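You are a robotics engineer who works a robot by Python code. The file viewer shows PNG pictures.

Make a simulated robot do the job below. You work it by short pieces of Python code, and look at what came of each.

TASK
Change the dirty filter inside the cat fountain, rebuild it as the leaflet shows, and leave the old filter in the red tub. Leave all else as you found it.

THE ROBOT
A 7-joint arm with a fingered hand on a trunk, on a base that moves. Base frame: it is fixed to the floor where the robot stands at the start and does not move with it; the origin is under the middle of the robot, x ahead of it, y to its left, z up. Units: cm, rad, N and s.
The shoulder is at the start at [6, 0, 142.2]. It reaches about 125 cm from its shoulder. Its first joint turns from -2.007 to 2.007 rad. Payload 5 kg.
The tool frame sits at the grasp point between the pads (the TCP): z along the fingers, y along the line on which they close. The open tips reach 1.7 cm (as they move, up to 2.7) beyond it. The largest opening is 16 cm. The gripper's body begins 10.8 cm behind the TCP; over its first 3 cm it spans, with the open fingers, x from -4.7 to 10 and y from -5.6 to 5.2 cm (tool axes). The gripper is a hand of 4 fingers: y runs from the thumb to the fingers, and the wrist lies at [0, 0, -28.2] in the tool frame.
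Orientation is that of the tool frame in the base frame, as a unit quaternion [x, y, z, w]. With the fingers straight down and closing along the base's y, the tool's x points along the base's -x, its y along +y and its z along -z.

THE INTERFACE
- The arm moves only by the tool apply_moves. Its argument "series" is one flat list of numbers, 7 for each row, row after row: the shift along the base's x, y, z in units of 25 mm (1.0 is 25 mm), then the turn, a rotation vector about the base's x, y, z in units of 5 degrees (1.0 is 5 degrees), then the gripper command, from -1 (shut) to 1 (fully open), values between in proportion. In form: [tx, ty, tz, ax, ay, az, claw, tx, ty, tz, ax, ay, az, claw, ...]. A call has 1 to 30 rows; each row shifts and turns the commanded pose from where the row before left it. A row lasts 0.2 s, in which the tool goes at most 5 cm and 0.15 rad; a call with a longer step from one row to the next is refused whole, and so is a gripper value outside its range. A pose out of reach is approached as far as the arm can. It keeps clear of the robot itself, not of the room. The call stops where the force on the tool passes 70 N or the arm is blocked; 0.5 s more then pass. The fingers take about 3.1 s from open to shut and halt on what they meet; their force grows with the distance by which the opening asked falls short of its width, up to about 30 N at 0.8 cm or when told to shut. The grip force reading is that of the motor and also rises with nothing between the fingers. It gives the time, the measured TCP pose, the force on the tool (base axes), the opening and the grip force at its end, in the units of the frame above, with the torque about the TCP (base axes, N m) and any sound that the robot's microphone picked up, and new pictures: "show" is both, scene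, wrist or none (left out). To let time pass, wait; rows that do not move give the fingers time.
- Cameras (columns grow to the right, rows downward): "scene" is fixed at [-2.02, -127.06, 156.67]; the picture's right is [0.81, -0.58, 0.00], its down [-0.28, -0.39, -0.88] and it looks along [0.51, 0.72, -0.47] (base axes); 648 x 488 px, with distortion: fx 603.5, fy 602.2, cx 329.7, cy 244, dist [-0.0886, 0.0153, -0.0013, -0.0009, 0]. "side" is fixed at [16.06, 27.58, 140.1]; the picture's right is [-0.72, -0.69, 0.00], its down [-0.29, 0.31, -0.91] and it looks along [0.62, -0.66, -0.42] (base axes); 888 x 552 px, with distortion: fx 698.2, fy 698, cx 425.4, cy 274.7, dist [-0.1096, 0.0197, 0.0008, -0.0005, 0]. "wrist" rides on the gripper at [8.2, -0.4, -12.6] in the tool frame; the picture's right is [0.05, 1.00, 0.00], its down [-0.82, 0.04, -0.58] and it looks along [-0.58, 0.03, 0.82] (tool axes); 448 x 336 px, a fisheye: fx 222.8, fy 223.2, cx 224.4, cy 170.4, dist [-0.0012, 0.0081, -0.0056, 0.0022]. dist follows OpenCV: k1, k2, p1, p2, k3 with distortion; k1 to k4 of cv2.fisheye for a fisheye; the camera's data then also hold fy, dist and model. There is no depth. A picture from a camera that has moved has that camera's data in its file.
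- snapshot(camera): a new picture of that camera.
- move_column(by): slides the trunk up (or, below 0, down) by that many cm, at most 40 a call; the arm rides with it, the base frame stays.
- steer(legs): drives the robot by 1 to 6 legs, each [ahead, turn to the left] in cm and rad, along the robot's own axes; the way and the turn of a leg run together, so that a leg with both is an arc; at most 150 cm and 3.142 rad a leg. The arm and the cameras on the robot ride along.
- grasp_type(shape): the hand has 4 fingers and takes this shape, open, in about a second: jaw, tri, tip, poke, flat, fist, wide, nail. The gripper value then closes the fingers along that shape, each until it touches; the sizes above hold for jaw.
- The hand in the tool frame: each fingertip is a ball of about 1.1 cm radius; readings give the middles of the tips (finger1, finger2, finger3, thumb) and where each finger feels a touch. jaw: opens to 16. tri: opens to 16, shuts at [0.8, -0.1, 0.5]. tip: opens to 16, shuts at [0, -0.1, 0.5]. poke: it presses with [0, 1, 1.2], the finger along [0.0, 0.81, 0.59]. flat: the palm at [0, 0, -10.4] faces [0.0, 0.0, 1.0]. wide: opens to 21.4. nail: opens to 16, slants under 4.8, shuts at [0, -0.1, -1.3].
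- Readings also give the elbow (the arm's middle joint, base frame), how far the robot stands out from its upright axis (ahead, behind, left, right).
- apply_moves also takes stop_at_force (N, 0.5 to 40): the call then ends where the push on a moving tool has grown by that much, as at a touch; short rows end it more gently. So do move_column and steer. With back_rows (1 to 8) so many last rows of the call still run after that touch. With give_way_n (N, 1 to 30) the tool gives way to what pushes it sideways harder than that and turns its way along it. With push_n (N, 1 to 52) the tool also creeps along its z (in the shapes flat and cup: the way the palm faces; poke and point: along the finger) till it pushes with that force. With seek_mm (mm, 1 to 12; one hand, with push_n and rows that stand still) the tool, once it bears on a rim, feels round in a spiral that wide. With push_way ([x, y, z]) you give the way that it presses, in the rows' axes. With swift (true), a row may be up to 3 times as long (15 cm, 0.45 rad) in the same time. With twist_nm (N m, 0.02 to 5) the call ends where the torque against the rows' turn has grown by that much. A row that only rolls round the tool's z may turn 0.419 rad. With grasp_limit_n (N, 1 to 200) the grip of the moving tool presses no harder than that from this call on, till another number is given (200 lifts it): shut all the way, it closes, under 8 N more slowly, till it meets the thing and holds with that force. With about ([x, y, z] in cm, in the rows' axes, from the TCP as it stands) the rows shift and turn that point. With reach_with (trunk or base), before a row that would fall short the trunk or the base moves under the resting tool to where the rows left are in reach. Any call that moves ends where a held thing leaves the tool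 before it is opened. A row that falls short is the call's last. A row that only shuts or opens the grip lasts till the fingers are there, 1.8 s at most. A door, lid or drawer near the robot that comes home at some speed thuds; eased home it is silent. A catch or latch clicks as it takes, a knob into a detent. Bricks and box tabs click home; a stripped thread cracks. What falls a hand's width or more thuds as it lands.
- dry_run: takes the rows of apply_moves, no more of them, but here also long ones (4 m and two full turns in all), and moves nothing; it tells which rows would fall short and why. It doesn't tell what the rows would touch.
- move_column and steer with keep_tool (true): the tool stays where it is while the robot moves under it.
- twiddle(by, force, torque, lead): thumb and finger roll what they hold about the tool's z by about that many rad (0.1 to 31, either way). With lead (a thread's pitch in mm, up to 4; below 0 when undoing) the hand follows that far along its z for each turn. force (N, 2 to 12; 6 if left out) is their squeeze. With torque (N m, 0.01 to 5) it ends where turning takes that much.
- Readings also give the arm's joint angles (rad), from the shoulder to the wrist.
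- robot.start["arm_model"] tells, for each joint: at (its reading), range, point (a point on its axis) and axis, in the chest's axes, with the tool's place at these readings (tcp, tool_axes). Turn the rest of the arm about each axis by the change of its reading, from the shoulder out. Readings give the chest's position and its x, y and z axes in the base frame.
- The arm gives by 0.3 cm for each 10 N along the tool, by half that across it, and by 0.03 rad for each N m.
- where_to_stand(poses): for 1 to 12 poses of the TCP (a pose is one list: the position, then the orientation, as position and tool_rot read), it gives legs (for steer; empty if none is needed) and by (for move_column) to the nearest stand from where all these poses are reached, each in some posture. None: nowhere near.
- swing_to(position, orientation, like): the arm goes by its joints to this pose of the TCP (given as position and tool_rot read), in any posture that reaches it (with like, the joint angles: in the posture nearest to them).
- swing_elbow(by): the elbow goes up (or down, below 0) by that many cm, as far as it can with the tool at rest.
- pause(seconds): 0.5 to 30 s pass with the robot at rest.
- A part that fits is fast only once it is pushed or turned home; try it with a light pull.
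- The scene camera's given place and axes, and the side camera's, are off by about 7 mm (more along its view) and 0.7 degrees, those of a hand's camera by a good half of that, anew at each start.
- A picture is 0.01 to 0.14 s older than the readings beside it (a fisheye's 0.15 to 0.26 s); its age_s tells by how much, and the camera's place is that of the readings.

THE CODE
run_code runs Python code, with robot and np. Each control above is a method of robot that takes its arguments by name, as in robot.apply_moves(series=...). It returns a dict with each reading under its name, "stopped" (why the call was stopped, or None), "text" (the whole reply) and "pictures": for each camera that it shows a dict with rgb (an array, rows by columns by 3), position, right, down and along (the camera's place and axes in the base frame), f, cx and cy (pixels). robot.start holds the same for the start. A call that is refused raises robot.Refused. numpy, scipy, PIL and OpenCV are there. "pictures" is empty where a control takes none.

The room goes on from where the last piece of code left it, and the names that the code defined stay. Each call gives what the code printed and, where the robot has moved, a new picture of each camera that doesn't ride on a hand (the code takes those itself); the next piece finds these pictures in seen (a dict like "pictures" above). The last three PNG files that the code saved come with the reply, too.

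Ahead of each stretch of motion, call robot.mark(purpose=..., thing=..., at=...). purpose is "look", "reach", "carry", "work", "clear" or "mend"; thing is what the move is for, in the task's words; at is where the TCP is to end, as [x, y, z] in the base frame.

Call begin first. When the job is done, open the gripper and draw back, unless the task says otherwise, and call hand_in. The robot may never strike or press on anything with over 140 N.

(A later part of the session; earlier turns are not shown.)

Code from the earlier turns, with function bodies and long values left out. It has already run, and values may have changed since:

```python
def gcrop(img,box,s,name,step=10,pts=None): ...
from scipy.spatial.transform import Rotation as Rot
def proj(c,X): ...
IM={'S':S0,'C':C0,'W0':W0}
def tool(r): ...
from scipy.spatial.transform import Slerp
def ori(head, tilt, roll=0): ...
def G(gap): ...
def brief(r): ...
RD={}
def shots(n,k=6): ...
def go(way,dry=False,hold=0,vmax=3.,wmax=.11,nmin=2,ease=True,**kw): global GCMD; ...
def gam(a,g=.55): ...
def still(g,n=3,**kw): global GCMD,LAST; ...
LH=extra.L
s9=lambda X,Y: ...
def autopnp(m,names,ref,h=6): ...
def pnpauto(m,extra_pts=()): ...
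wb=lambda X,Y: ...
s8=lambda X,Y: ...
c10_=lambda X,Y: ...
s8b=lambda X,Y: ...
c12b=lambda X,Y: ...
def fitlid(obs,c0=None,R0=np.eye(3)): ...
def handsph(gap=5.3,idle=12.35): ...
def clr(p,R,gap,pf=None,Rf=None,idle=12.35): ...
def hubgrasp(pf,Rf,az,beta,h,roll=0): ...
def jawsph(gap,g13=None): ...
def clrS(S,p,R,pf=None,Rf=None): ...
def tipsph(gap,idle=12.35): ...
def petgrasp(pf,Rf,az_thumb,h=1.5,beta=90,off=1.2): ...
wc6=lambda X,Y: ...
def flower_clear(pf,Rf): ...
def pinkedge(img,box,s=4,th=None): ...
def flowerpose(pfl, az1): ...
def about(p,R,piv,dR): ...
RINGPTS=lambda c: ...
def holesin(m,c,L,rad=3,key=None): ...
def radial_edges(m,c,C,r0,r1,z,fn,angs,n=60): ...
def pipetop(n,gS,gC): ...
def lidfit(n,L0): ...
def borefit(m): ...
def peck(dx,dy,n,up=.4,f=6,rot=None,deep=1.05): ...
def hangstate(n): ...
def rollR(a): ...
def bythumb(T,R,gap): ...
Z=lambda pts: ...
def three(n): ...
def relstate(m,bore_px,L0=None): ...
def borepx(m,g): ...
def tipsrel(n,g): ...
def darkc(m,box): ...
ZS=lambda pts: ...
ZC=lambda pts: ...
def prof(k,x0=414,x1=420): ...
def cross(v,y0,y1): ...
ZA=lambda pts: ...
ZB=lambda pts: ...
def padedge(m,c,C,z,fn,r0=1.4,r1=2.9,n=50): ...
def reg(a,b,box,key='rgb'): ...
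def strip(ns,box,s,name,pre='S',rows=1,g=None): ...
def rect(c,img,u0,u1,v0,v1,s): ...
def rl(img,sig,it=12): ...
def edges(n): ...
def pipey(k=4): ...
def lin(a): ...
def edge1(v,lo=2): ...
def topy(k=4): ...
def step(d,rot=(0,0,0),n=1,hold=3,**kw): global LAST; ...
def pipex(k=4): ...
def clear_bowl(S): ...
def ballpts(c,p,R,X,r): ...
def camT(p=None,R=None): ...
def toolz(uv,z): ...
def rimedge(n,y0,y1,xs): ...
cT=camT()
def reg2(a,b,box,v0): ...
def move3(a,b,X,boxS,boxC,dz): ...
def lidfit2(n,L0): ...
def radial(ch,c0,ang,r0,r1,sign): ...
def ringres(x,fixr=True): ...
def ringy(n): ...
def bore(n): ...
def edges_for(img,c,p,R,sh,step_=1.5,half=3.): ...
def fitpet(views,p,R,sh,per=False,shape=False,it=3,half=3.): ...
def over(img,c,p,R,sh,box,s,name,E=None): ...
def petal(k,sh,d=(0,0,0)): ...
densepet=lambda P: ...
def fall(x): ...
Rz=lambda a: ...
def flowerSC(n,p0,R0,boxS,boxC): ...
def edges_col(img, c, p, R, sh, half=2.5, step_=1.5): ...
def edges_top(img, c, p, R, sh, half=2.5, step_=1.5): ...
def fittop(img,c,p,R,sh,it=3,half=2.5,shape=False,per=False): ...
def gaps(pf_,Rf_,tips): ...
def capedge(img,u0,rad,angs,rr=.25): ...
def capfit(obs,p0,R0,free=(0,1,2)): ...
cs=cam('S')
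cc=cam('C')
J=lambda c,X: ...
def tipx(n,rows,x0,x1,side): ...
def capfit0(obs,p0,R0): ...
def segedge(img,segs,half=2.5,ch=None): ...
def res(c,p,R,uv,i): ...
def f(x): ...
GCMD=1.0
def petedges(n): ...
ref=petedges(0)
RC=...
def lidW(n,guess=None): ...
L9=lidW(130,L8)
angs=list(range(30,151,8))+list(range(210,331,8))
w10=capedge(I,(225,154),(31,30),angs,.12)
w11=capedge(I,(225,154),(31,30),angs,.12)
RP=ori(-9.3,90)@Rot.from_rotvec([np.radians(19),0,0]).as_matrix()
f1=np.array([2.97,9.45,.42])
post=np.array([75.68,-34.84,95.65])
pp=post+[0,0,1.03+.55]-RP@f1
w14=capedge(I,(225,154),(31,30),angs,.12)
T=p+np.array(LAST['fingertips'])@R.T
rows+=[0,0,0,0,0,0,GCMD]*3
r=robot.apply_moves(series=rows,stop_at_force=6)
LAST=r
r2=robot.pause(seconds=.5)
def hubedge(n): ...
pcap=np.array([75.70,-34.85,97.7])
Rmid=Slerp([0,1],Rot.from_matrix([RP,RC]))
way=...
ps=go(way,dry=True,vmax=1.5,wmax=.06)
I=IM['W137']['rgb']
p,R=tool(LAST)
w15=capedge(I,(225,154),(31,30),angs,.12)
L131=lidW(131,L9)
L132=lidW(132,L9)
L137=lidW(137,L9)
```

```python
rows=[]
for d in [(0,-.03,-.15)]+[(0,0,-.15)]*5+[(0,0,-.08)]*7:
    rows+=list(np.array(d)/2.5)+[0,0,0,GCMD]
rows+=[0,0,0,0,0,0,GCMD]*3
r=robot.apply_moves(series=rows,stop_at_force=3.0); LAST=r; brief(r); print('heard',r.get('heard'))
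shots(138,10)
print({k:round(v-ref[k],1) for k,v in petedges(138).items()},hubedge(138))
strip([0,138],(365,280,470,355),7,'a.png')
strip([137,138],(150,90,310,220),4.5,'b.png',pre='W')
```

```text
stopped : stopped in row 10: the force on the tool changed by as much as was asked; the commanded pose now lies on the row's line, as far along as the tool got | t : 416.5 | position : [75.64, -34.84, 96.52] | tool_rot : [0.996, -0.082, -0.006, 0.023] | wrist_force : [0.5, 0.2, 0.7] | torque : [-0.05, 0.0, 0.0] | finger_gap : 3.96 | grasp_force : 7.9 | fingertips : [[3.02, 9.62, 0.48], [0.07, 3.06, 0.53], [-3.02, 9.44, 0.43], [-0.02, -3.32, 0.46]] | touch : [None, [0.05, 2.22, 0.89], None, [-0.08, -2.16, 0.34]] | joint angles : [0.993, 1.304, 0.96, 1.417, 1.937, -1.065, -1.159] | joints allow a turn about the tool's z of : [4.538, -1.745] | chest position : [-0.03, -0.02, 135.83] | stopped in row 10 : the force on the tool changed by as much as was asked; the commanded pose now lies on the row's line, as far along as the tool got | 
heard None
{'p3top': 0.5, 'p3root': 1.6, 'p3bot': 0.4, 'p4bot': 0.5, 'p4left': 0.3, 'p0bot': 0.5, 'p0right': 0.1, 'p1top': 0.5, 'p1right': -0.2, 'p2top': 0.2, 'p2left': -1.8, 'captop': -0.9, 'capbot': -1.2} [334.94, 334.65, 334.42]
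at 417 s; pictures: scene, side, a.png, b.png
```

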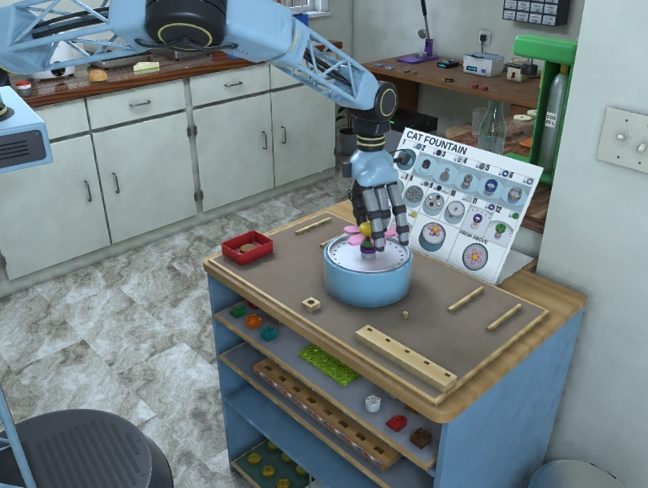

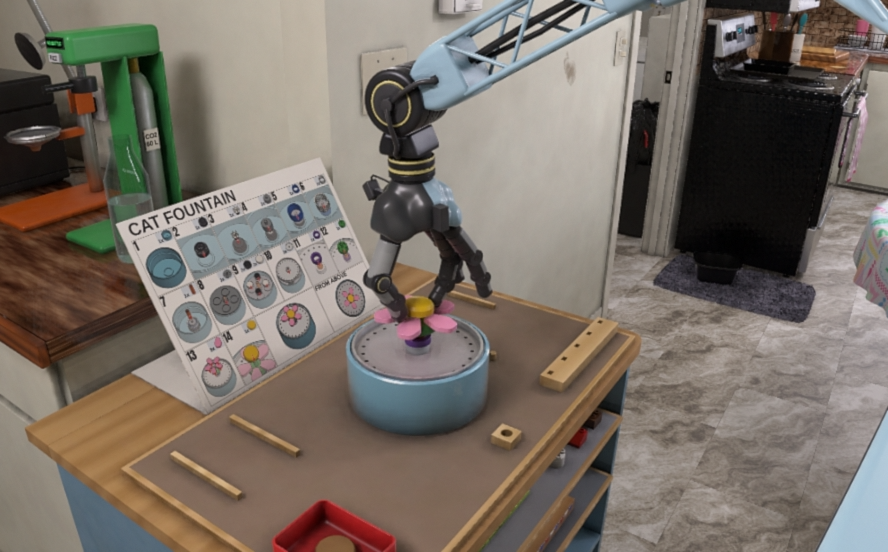

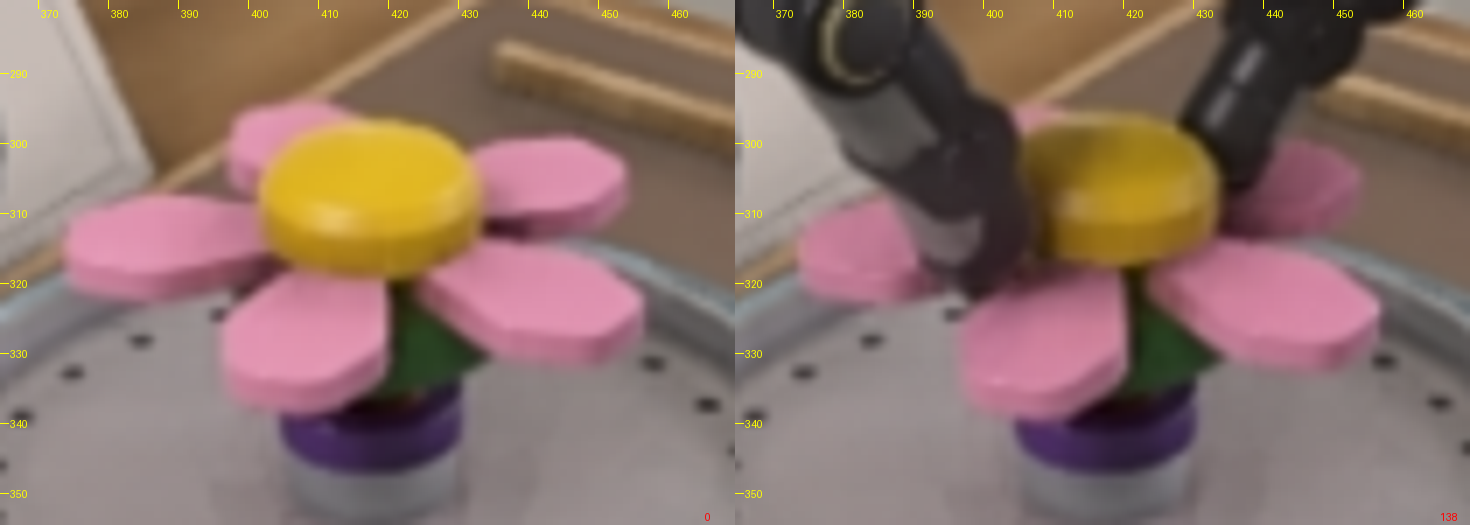

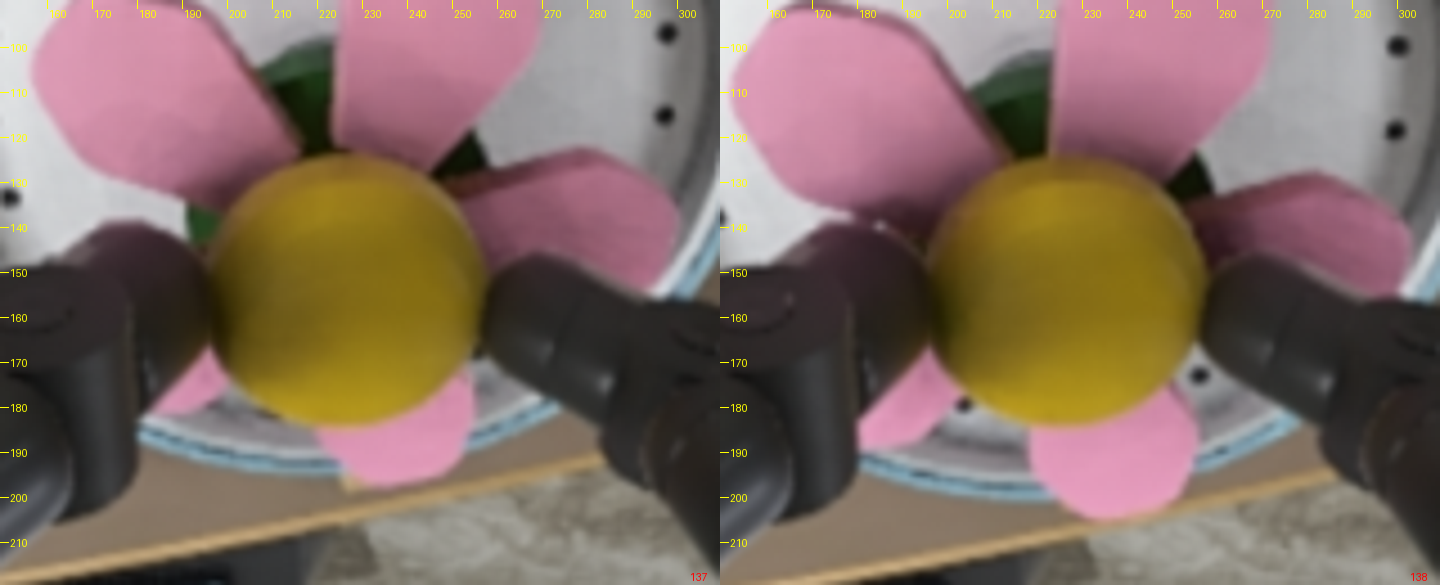

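```python
p,R=tool(LAST)
robot.mark(purpose='reach',thing='yellow cap',at=(p+[.59,3.57,1.8]).round(2).tolist())
still(G(5.1),1); print(LAST.get('touch'),LAST.get('heard'))
way=[(p+[0,.05,1.6],R,GCMD),(p+[.12,.7,2.45],R,GCMD),(p+[.59,3.57,2.4],R,GCMD)]
go(way,vmax=1.0,hold=2); print(LAST.get('touch'),LAST.get('heard'))
shots(139,8); p,R=tool(LAST); T=np.array(LAST['fingertips']); nail=p+R@(T[1]+[0,.05,1.28]); print('nail',nail.round(2))
L139=lidW(139,L9); print((nail-L139[0]).round(2),'cap axis was',(tool(RD[131])[0]-L131[0]).round(2))
print({k:round(v-ref[k],1) for k,v in petedges(139).items()},hubedge(139))
gcrop(IM['S139']['rgb'],(365,265,470,345),9,'a.png',pts=list(proj(cs,np.array([nail,[75.72,-34.8,96.6]]))))
gcrop(gam(IM['W139']['rgb'],.7),(200,80,350,210),6,'b.png')
gcrop(IM['C139']['rgb'],(340,200,400,255),14,'c.png',pts=list(proj(cc,np.array([nail,[75.72,-34.8,96.6]]))))
```

```text
stopped : None | t : 418.0 | position : [75.64, -34.84, 96.5] | tool_rot : [0.997, -0.08, -0.006, 0.021] | wrist_force : [0.4, -0.5, -1.1] | mean force : [0.08, -0.13, 0.22] | torque : [0.01, 0.0, 0.03] | finger_gap : 5.04 | grasp_force : 0.1 | fingertips : [[2.99, 11.18, -0.44], [0.04, 3.57, 0.68], [-2.98, 11.3, -0.53], [0.03, -3.82, 0.4]] | joint angles : [0.993, 1.306, 0.96, 1.417, 1.937, -1.065, -1.159] | joints allow a turn about the tool's z of : [4.538, -1.745] | chest position : [-0.03, -0.02, 135.83] | 
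None None
stopped : None | t : 420.3 | position : [76.34, -31.25, 98.92] | tool_rot : [0.996, -0.085, -0.005, 0.023] | wrist_force : [0.2, 0.1, 0.1] | mean force : [-0.04, 0.15, 0.54] | torque : [-0.02, -0.01, 0.0] | finger_gap : 5.08 | grasp_force : 0.0 | fingertips : [[2.98, 12.41, -1.34], [0.04, 3.57, 0.68], [-2.95, 12.2, -1.23], [0.03, -3.82, 0.4]] | joint angles : [0.967, 1.267, 0.977, 1.461, 1.951, -1.077, -1.093] | joints allow a turn about the tool's z of : [4.538, -1.92] | chest position : [-0.03, -0.02, 135.83] | 
  err to goal [0.11 0.02 0.  ] [-0.011 -0.122 -0.34 ]
None None
nail [ 75.74 -34.91  97.13]
lid [ 75.8  -34.84  88.99] [-0.1  -0.28  0.54] 16 0.22
[-0.06 -0.07  8.14] cap axis was [ 0.03 -0.04  7.51]
{'p3top': 0.4, 'p3root': 1.5, 'p3bot': 0.3, 'p4bot': 0.5, 'p4left': 0.2, 'p0bot': 0.4, 'p0right': 0.1, 'p1top': 0.3, 'p1right': -0.2, 'p2top': 0.4, 'p2left': -0.2, 'captop': -0.7, 'capbot': -0.4} [334.76, 334.74, 334.33]
at 420 s; pictures: scene, side, a.png, b.png, c.png
```

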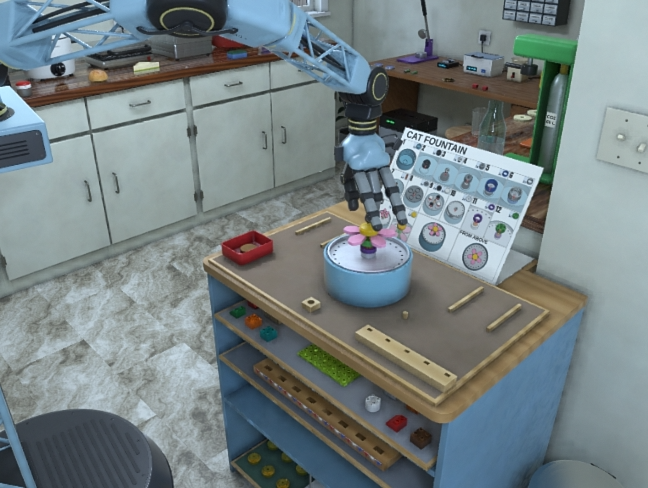

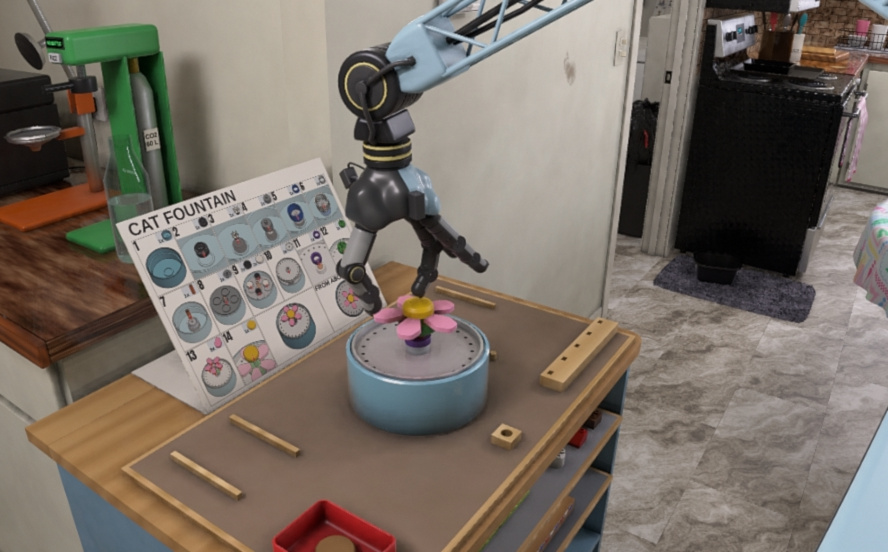

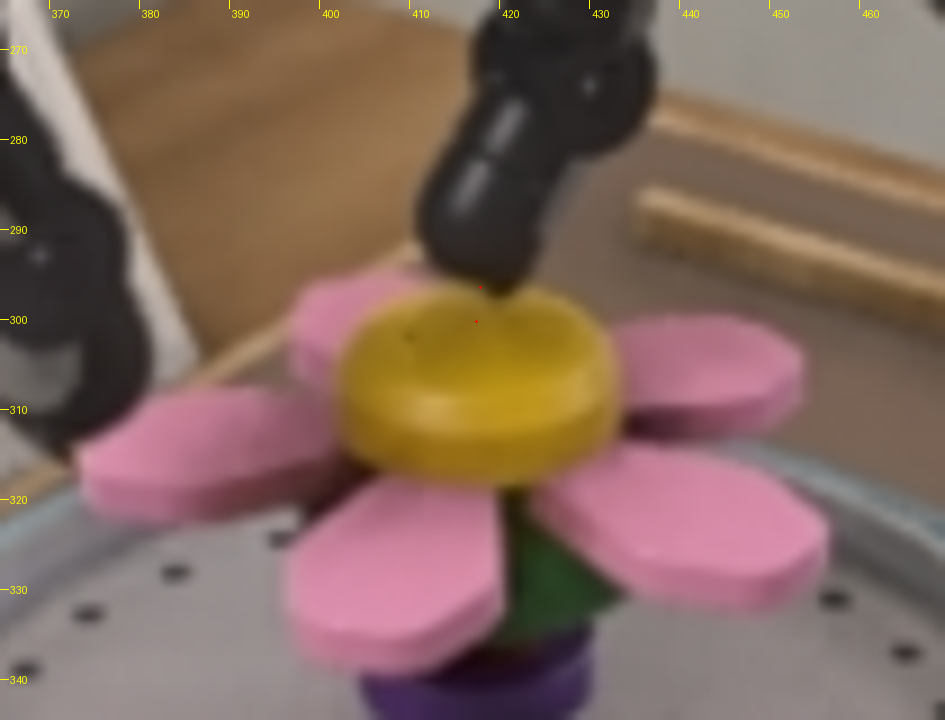

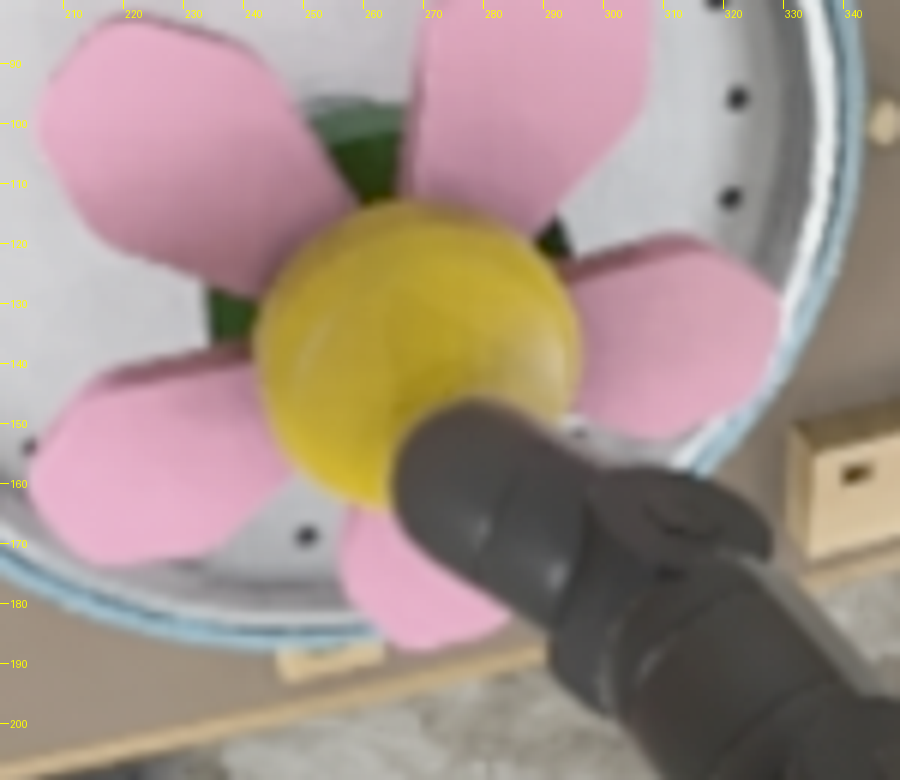

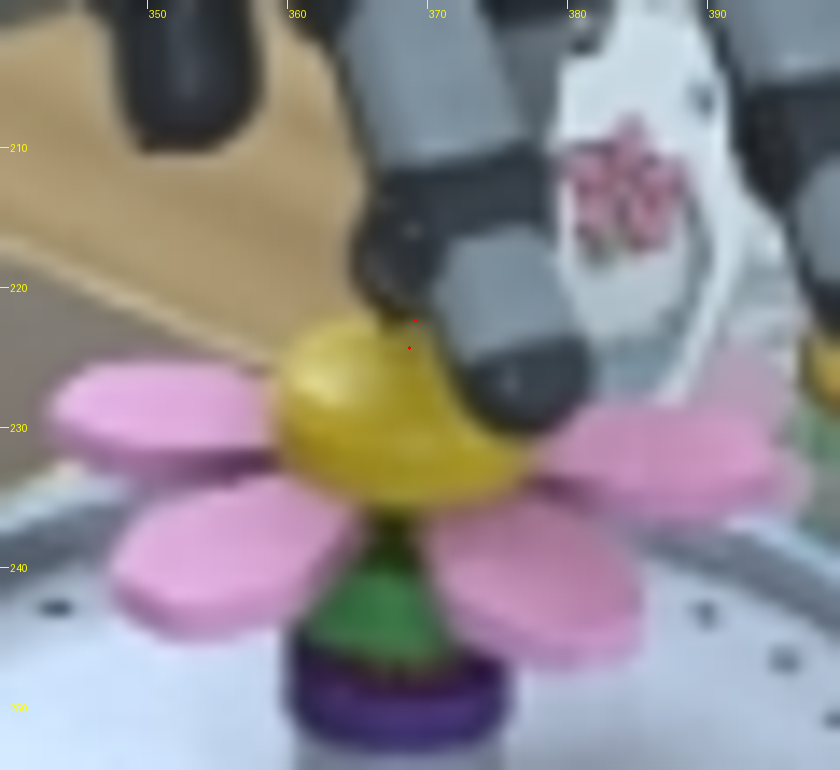

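```python
robot.mark(purpose='work',thing='yellow cap',at=[76.38,-31.2,98.2])
rows=[]
for d in [(.03,.03,-.18)]*2+[(0,0,-.08)]*11:
    rows+=list(np.array(d)/2.5)+[0,0,0,GCMD]
rows+=[0,0,0,0,0,0,GCMD]*3
r=robot.apply_moves(series=rows,stop_at_force=6); LAST=r; brief(r); print('heard',r.get('heard'))
shots(140,10)
print({k:round(v-ref[k],1) for k,v in petedges(140).items()},hubedge(140),ringy(140))
strip([0,140],(365,280,470,355),7,'a.png')
```

```text
stopped : stopped in row 9: the force on the tool changed by as much as was asked; the commanded pose now lies on the row's line, as far along as the tool got | t : 422.5 | position : [76.41, -31.12, 98.47] | tool_rot : [0.996, -0.086, -0.005, 0.026] | wrist_force : [0.1, 1.0, 2.7] | torque : [-0.13, 0.01, 0.01] | finger_gap : 4.95 | grasp_force : 0.1 | fingertips : [[2.98, 12.41, -1.34], [0.04, 3.57, 0.68], [-2.95, 12.2, -1.23], [0.03, -3.82, 0.4]] | touch : [None, [0.09, 3.48, 1.88], None, None] | joint angles : [0.96, 1.271, 0.97, 1.459, 1.944, -1.072, -1.087] | joints allow a turn about the tool's z of : [4.538, -1.92] | chest position : [-0.04, -0.02, 135.83] | stopped in row 9 : the force on the tool changed by as much as was asked; the commanded pose now lies on the row's line, as far along as the tool got | 
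heard None
{'p3top': 0.4, 'p3root': 2.2, 'p3bot': 0.1, 'p4bot': 0.6, 'p4left': 0.2, 'p0bot': 0.5, 'p0right': 0.1, 'p1top': 0.3, 'p1right': -0.2, 'p2top': 0.5, 'p2left': -0.2, 'captop': 0.4, 'capbot': -0.3} [334.83, 334.69, 334.38] 347.18
at 422 s; pictures: scene, side, a.png
```

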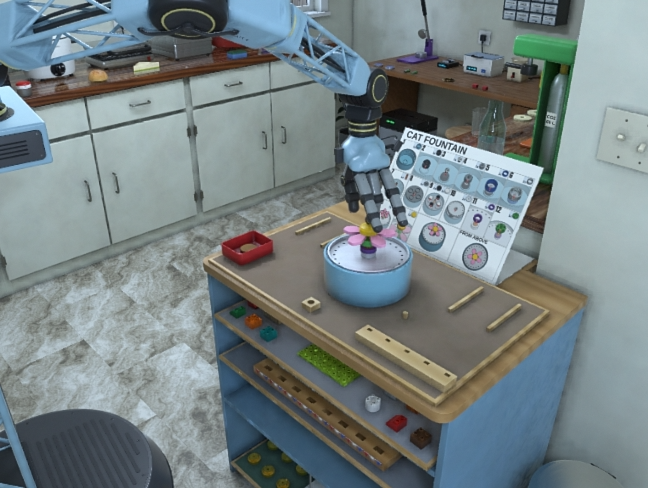

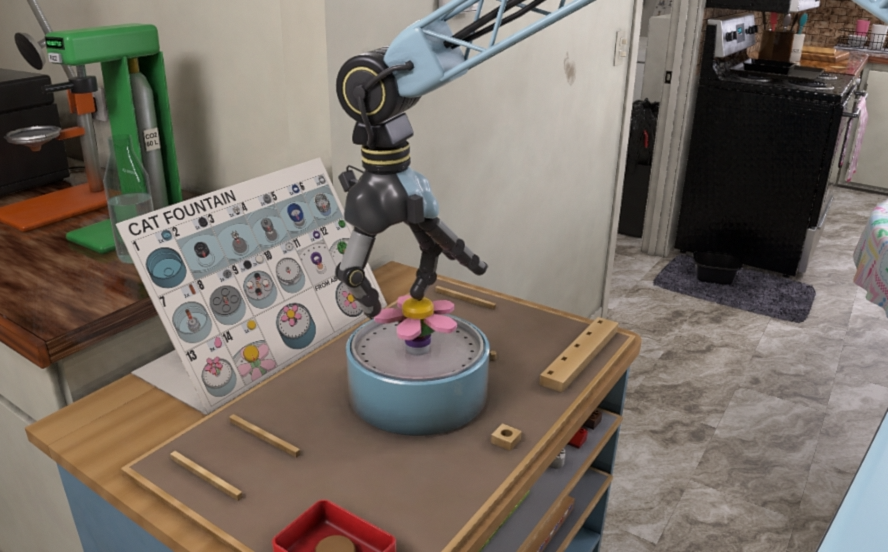

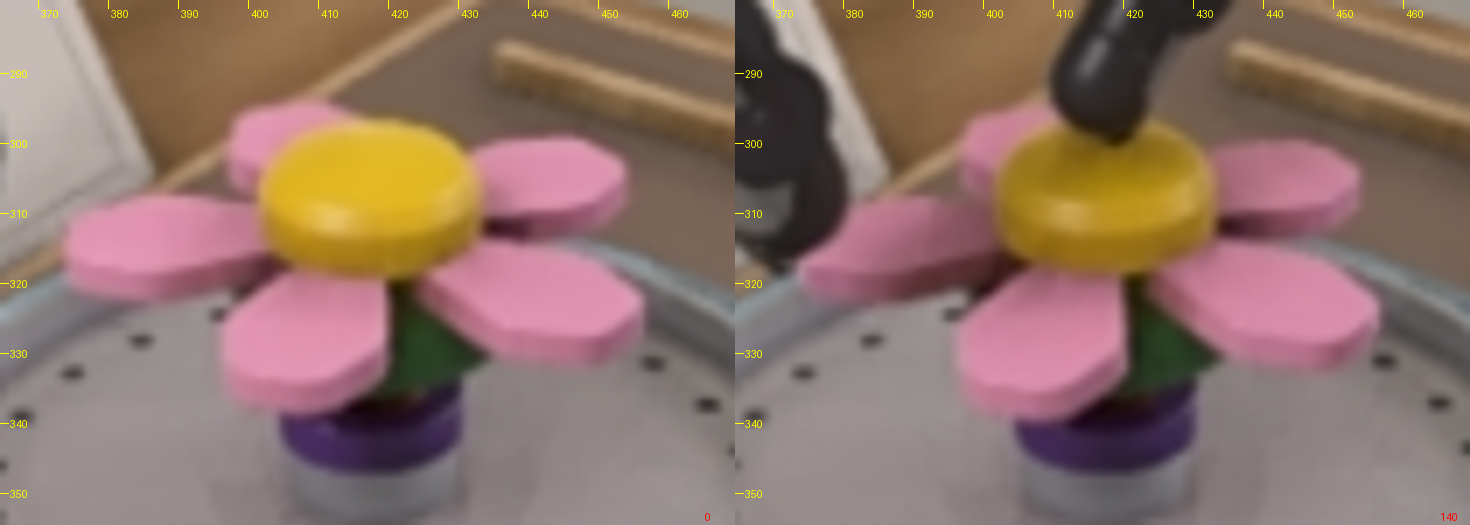

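```python
r=robot.apply_moves(series=[0,0,0,0,0,0,GCMD]*5,push_n=10,push_way=[0,0,-1]); LAST=r; brief(r); print('heard',r.get('heard'))
shots(141,10)
print({k:round(v-ref[k],1) for k,v in petedges(141).items()},hubedge(141),ringy(141))
strip([0,141],(365,280,470,355),7,'a.png')
```

```text
stopped : None | t : 424.0 | position : [76.42, -31.25, 98.29] | tool_rot : [0.996, -0.085, -0.006, 0.025] | wrist_force : [0.2, 1.2, 8.7] | mean force : [0.3, -0.35, 7.49] | torque : [-0.35, 0.04, 0.01] | finger_gap : 5.12 | grasp_force : 0.1 | fingertips : [[2.98, 12.41, -1.34], [0.02, 3.61, 0.65], [-2.95, 12.2, -1.23], [0.03, -3.82, 0.4]] | touch : [None, [0.1, 3.5, 1.84], None, None] | joint angles : [0.96, 1.272, 0.97, 1.456, 1.944, -1.073, -1.089] | joints allow a turn about the tool's z of : [4.538, -1.92] | chest position : [-0.03, -0.09, 135.84] | 
heard None
{'p3top': 0.5, 'p3root': 3.5, 'p3bot': 0.1, 'p4bot': 0.5, 'p4left': 0.1, 'p0bot': 0.4, 'p0right': -0.0, 'p1top': 0.2, 'p1right': -0.3, 'p2top': 0.4, 'p2left': -0.3, 'captop': 0.4, 'capbot': -0.3} [334.7, 334.58, 334.14] 347.17
at 424 s; pictures: scene, side, a.png
```

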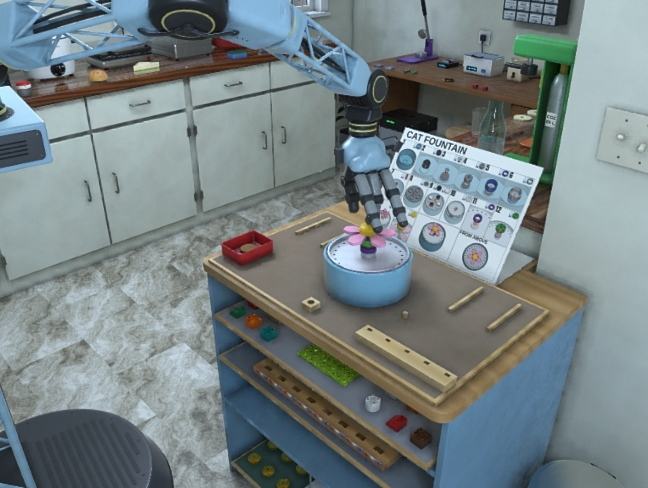

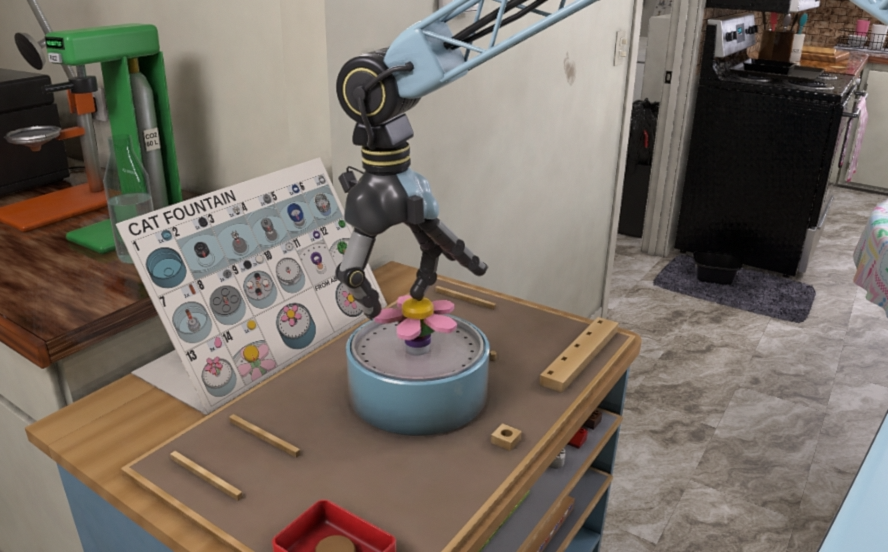

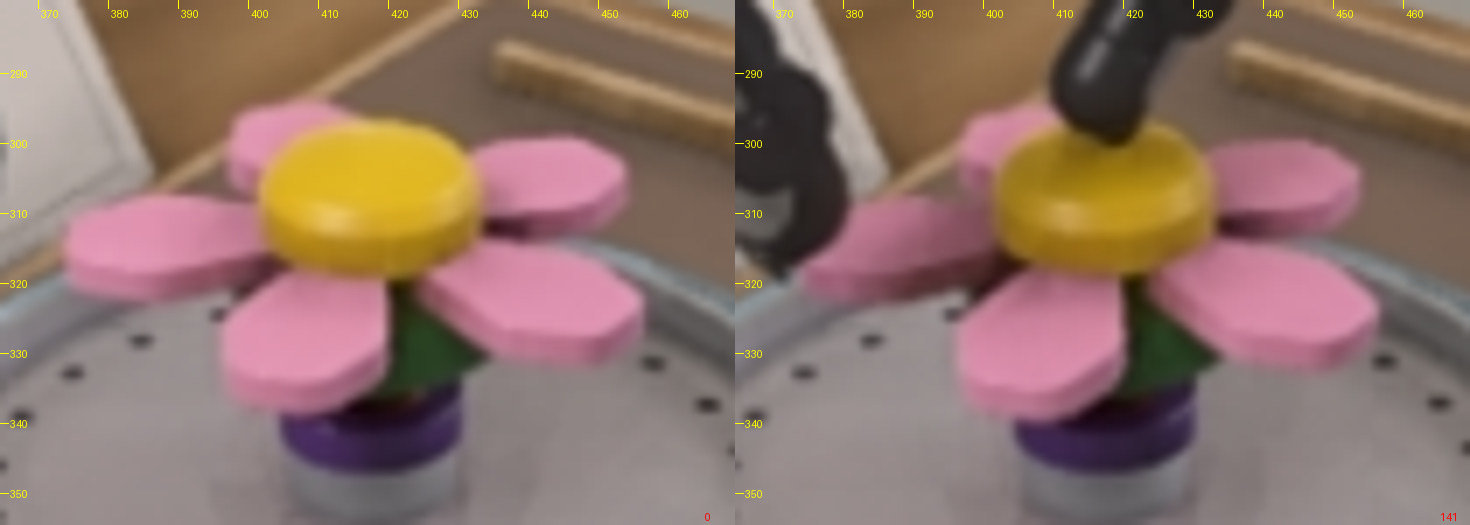

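```python
for n in (0,3,127,128,138,139,140,141):
    A=IM['S%d'%n]['rgb'].astype(float); g=A[...,1]
    print(n,'bot421',round(315+edge1(g[315:323,421]),2),g[315:323,421].round().astype(int),'hub',hubedge(n))
for n in (0,127,139,140,141):
    A=IM['S%d'%n]['rgb'].astype(float); print(n,'top x424-427 B',round(294+edge1(A[294:302,424:427,2].mean(1)),2),'R',round(294+edge1(A[294:302,424:427,0].mean(1)),2), 'shoulder',A[308:318,418:422,1].mean(1).round().astype(int))
for n in (0,128,139,140,141):
    g=IM['C%d'%n]['rgb'][...,1].astype(float); print(n,'C bot',round(232+edge1(g[232:240,367:369].mean(1)),2),g[232:240,367:369].mean(1).round().astype(int))
strip([0,139,140,141],(395,290,460,340),11,'a.png',rows=2,g=.7)
strip([0,139,140,141],(340,215,398,255),12,'b.png',pre='C',rows=2)
```

```text
0 bot421 319.31 [124 121 120 119  95  45  26  32] hub [334.76, 334.59, 334.39]
3 bot421 319.3 [121 118 117 115  93  45  27  32] hub [334.73, 334.54, 334.33]
127 bot421 317.72 [115 116 113  67  39  37  40  43] hub [334.15, 334.08, 333.85]
128 bot421 317.58 [110 112 108  64  39  39  43  46] hub [334.23, 334.12, 333.78]
138 bot421 317.16 [114 114  93  41  29  34  36  37] hub [334.94, 334.65, 334.42]
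139 bot421 318.68 [112 112 112 103  54  34  33  32] hub [334.76, 334.74, 334.33]
140 bot421 318.76 [110 110 112 104  56  35  34  33] hub [334.83, 334.69, 334.38]
141 bot421 318.85 [111 110 112 105  60  30  27  30] hub [334.7, 334.58, 334.14]
0 top x424-427 B 298.13 R 297.79 shoulder [183 181 174 168 165 153 134 125 122 120]
127 top x424-427 B 297.98 R 296.08 shoulder [166 163 160 158 142 125 121 119 117 113]
139 top x424-427 B 298.42 R 295.67 shoulder [146 149 146 146 142 126 112 110 110 109]
140 top x424-427 B 298.56 R 295.61 shoulder [144 148 146 146 142 127 114 110 110 110]
141 top x424-427 B 298.49 R 295.85 shoulder [146 150 148 149 146 131 116 112 111 110]
0 C bot 235.82 [188 158 158 157 111  57  48  48]
128 C bot 235.28 [132 130 130 104  56  46  44  48]
139 C bot 235.83 [144 138 139 135  85  49  48  48]
140 C bot 235.67 [142 130 130 126  80  50  48  50]
141 C bot 235.68 [138 126 128 122  78  48  46  50]
at 424 s; pictures: a.png, b.png
```

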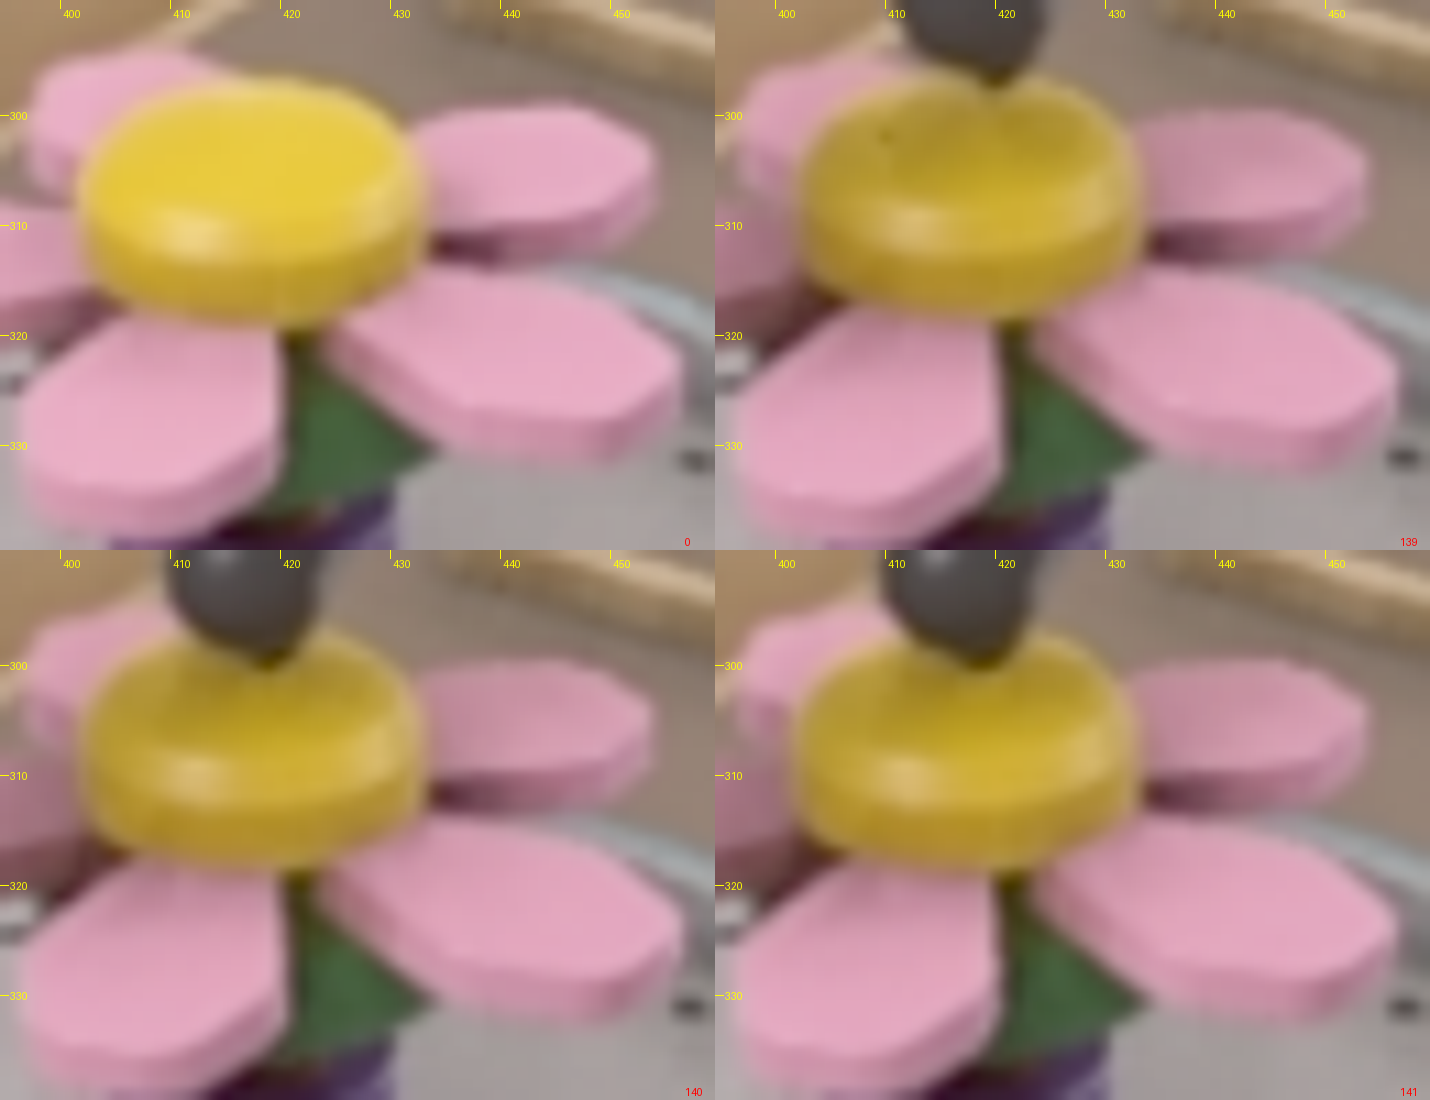

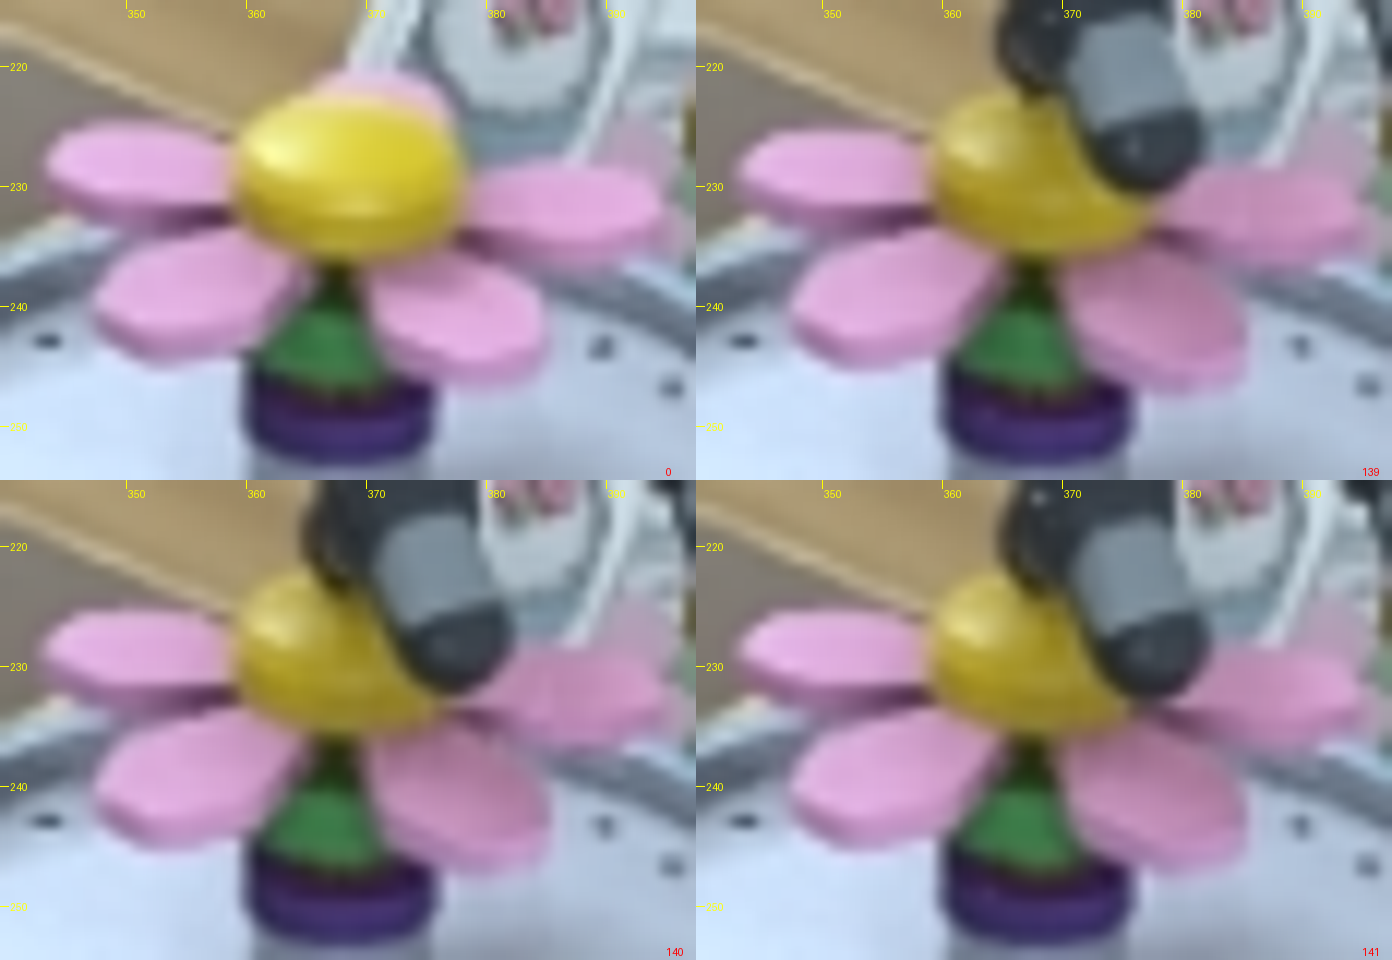

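```python
r=robot.apply_moves(series=[0,0,0,0,0,0,GCMD]*7,push_n=16,push_way=[0,0,-1]); LAST=r; brief(r); print('heard',r.get('heard'))
shots(142,10)
def capbot(n):
    g=IM['S%d'%n]['rgb'][...,1].astype(float); return round(float(315+edge1(g[315:323,421])),2)
print({k:round(v-ref[k],1) for k,v in petedges(142).items()},hubedge(142),ringy(142),capbot(142),capbot(0))
strip([0,142],(365,280,470,355),7,'a.png')
```

```text
stopped : None | t : 425.6 | position : [76.44, -31.37, 98.19] | tool_rot : [0.996, -0.086, -0.005, 0.028] | wrist_force : [0.6, -0.1, 15.7] | mean force : [0.08, -0.33, 13.92] | torque : [-0.55, 0.06, 0.01] | finger_gap : 5.03 | grasp_force : 0.0 | fingertips : [[2.98, 12.41, -1.34], [0.02, 3.61, 0.65], [-2.95, 12.2, -1.23], [0.03, -3.82, 0.4]] | touch : [None, [0.02, 3.5, 1.75], None, None] | joint angles : [0.955, 1.272, 0.965, 1.456, 1.939, -1.072, -1.084] | joints allow a turn about the tool's z of : [4.538, -1.92] | chest position : [-0.07, -0.06, 135.84] | heard : snap | 
heard snap
{'p3top': 0.1, 'p3root': 2.5, 'p3bot': -0.2, 'p4bot': 0.1, 'p4left': 0.1, 'p0bot': -0.1, 'p0right': -0.3, 'p1top': -0.2, 'p1right': -0.2, 'p2top': 0.1, 'p2left': -0.3, 'captop': 0.3, 'capbot': 0.1} [334.6, 334.59, 334.36] 347.15 319.29 319.31
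at 426 s; pictures: scene, side, a.png
```

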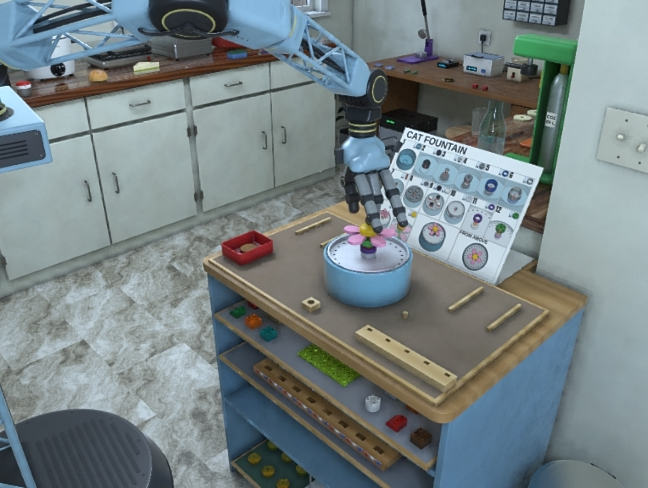

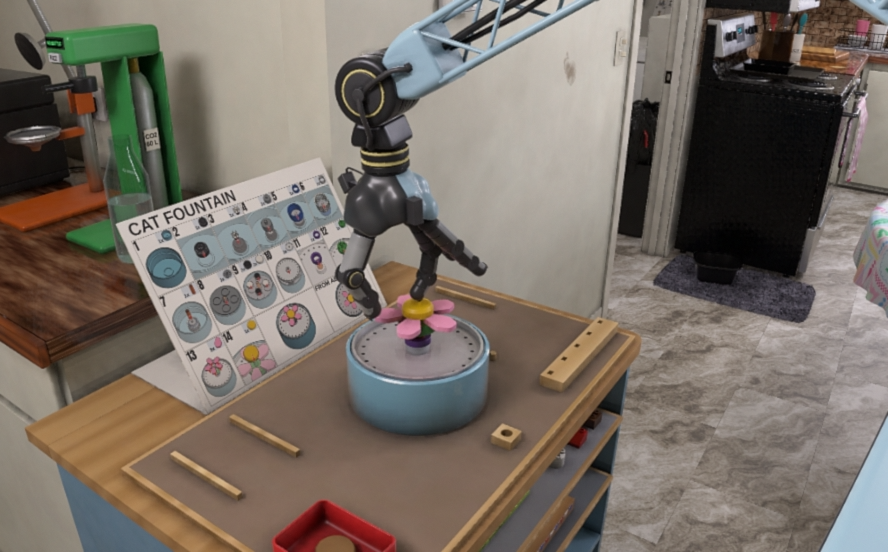

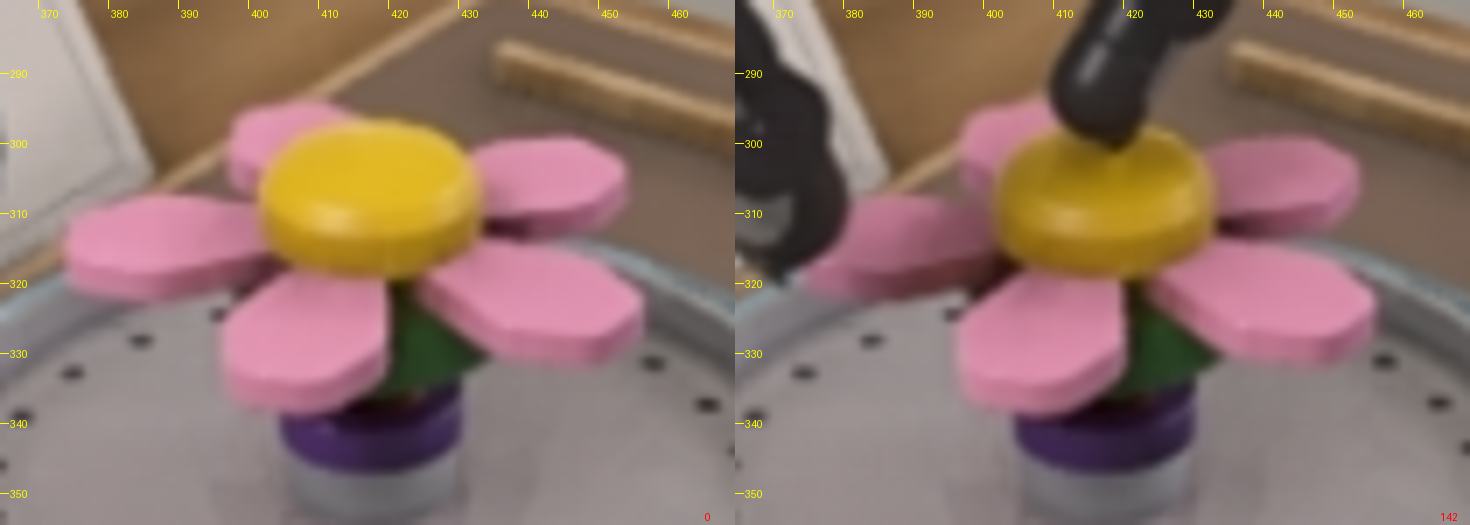

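```python
pend=np.array([63.,-31.,117.])
robot.mark(purpose='clear',thing='cat fountain',at=pend.tolist())
p,R=tool(LAST)
way=[(p+[0,0,3.0],R,GCMD),(p+[-.8,0,7.0],R,G(8)),(pend,ori(-9.3,85),1.0)]
go(way,dry=True,vmax=2.2)
go(way,vmax=2.2,hold=4,grasp_limit_n=200); print(LAST.get('heard'))
shots(143,14)
print({k:round(v-ref[k],1) for k,v in petedges(143).items()},hubedge(143),hubedge(0),ringy(143),ringy(0),capbot(143),capbot(0))
print(lidfit2(143,(LH[:3],np.eye(3))),LH[:3])
strip([0,143],(335,280,500,445),4.6,'a.png')
strip([0,143],(315,205,420,315),7,'b.png',pre='C')
gcrop(IM['W143']['rgb'],(0,0,448,336),2.4,'c.png',step=0)
```

```text
14 every row is in reach
stopped : None | t : 429.6 | position : [62.94, -30.81, 116.34] | tool_rot : [0.996, -0.079, 0.041, -0.001] | wrist_force : [-0.3, 0.7, -0.3] | mean force : [-0.27, -0.11, -0.08] | torque : [0.02, -0.03, 0.04] | finger_gap : 16.02 | grasp_force : 0.0 | fingertips : [[2.98, 12.41, -1.34], [-0.01, 9.08, 0.61], [-2.95, 12.2, -1.23], [0.01, -9.1, 0.51]] | joint angles : [1.34, 0.953, 1.208, 1.892, 2.08, -1.021, -1.096] | joints allow a turn about the tool's z of : [4.538, -1.92] | chest position : [-0.02, 0.01, 135.73] | 
  err to goal [-0.06  0.19 -0.66] [0.531 0.242 0.251]
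None
{'p3top': -0.0, 'p3root': 0.1, 'p3bot': -0.0, 'p4bot': -0.0, 'p4left': 0.2, 'p0bot': -0.0, 'p0right': -0.0, 'p1top': -0.2, 'p1right': -0.2, 'p2top': -0.1, 'p2left': -0.2, 'captop': -0.1, 'capbot': 0.0} [334.72, 334.63, 334.39] [334.76, 334.59, 334.39] 347.2 347.18 319.21 319.31
(array([ 75.81, -34.79,  88.82]), array([-0. ,  0.2,  0.2]), [13, 5], np.float64(0.3)) [ 75.714 -34.771  88.834]
at 430 s; pictures: scene, side, a.png, b.png, c.png
```

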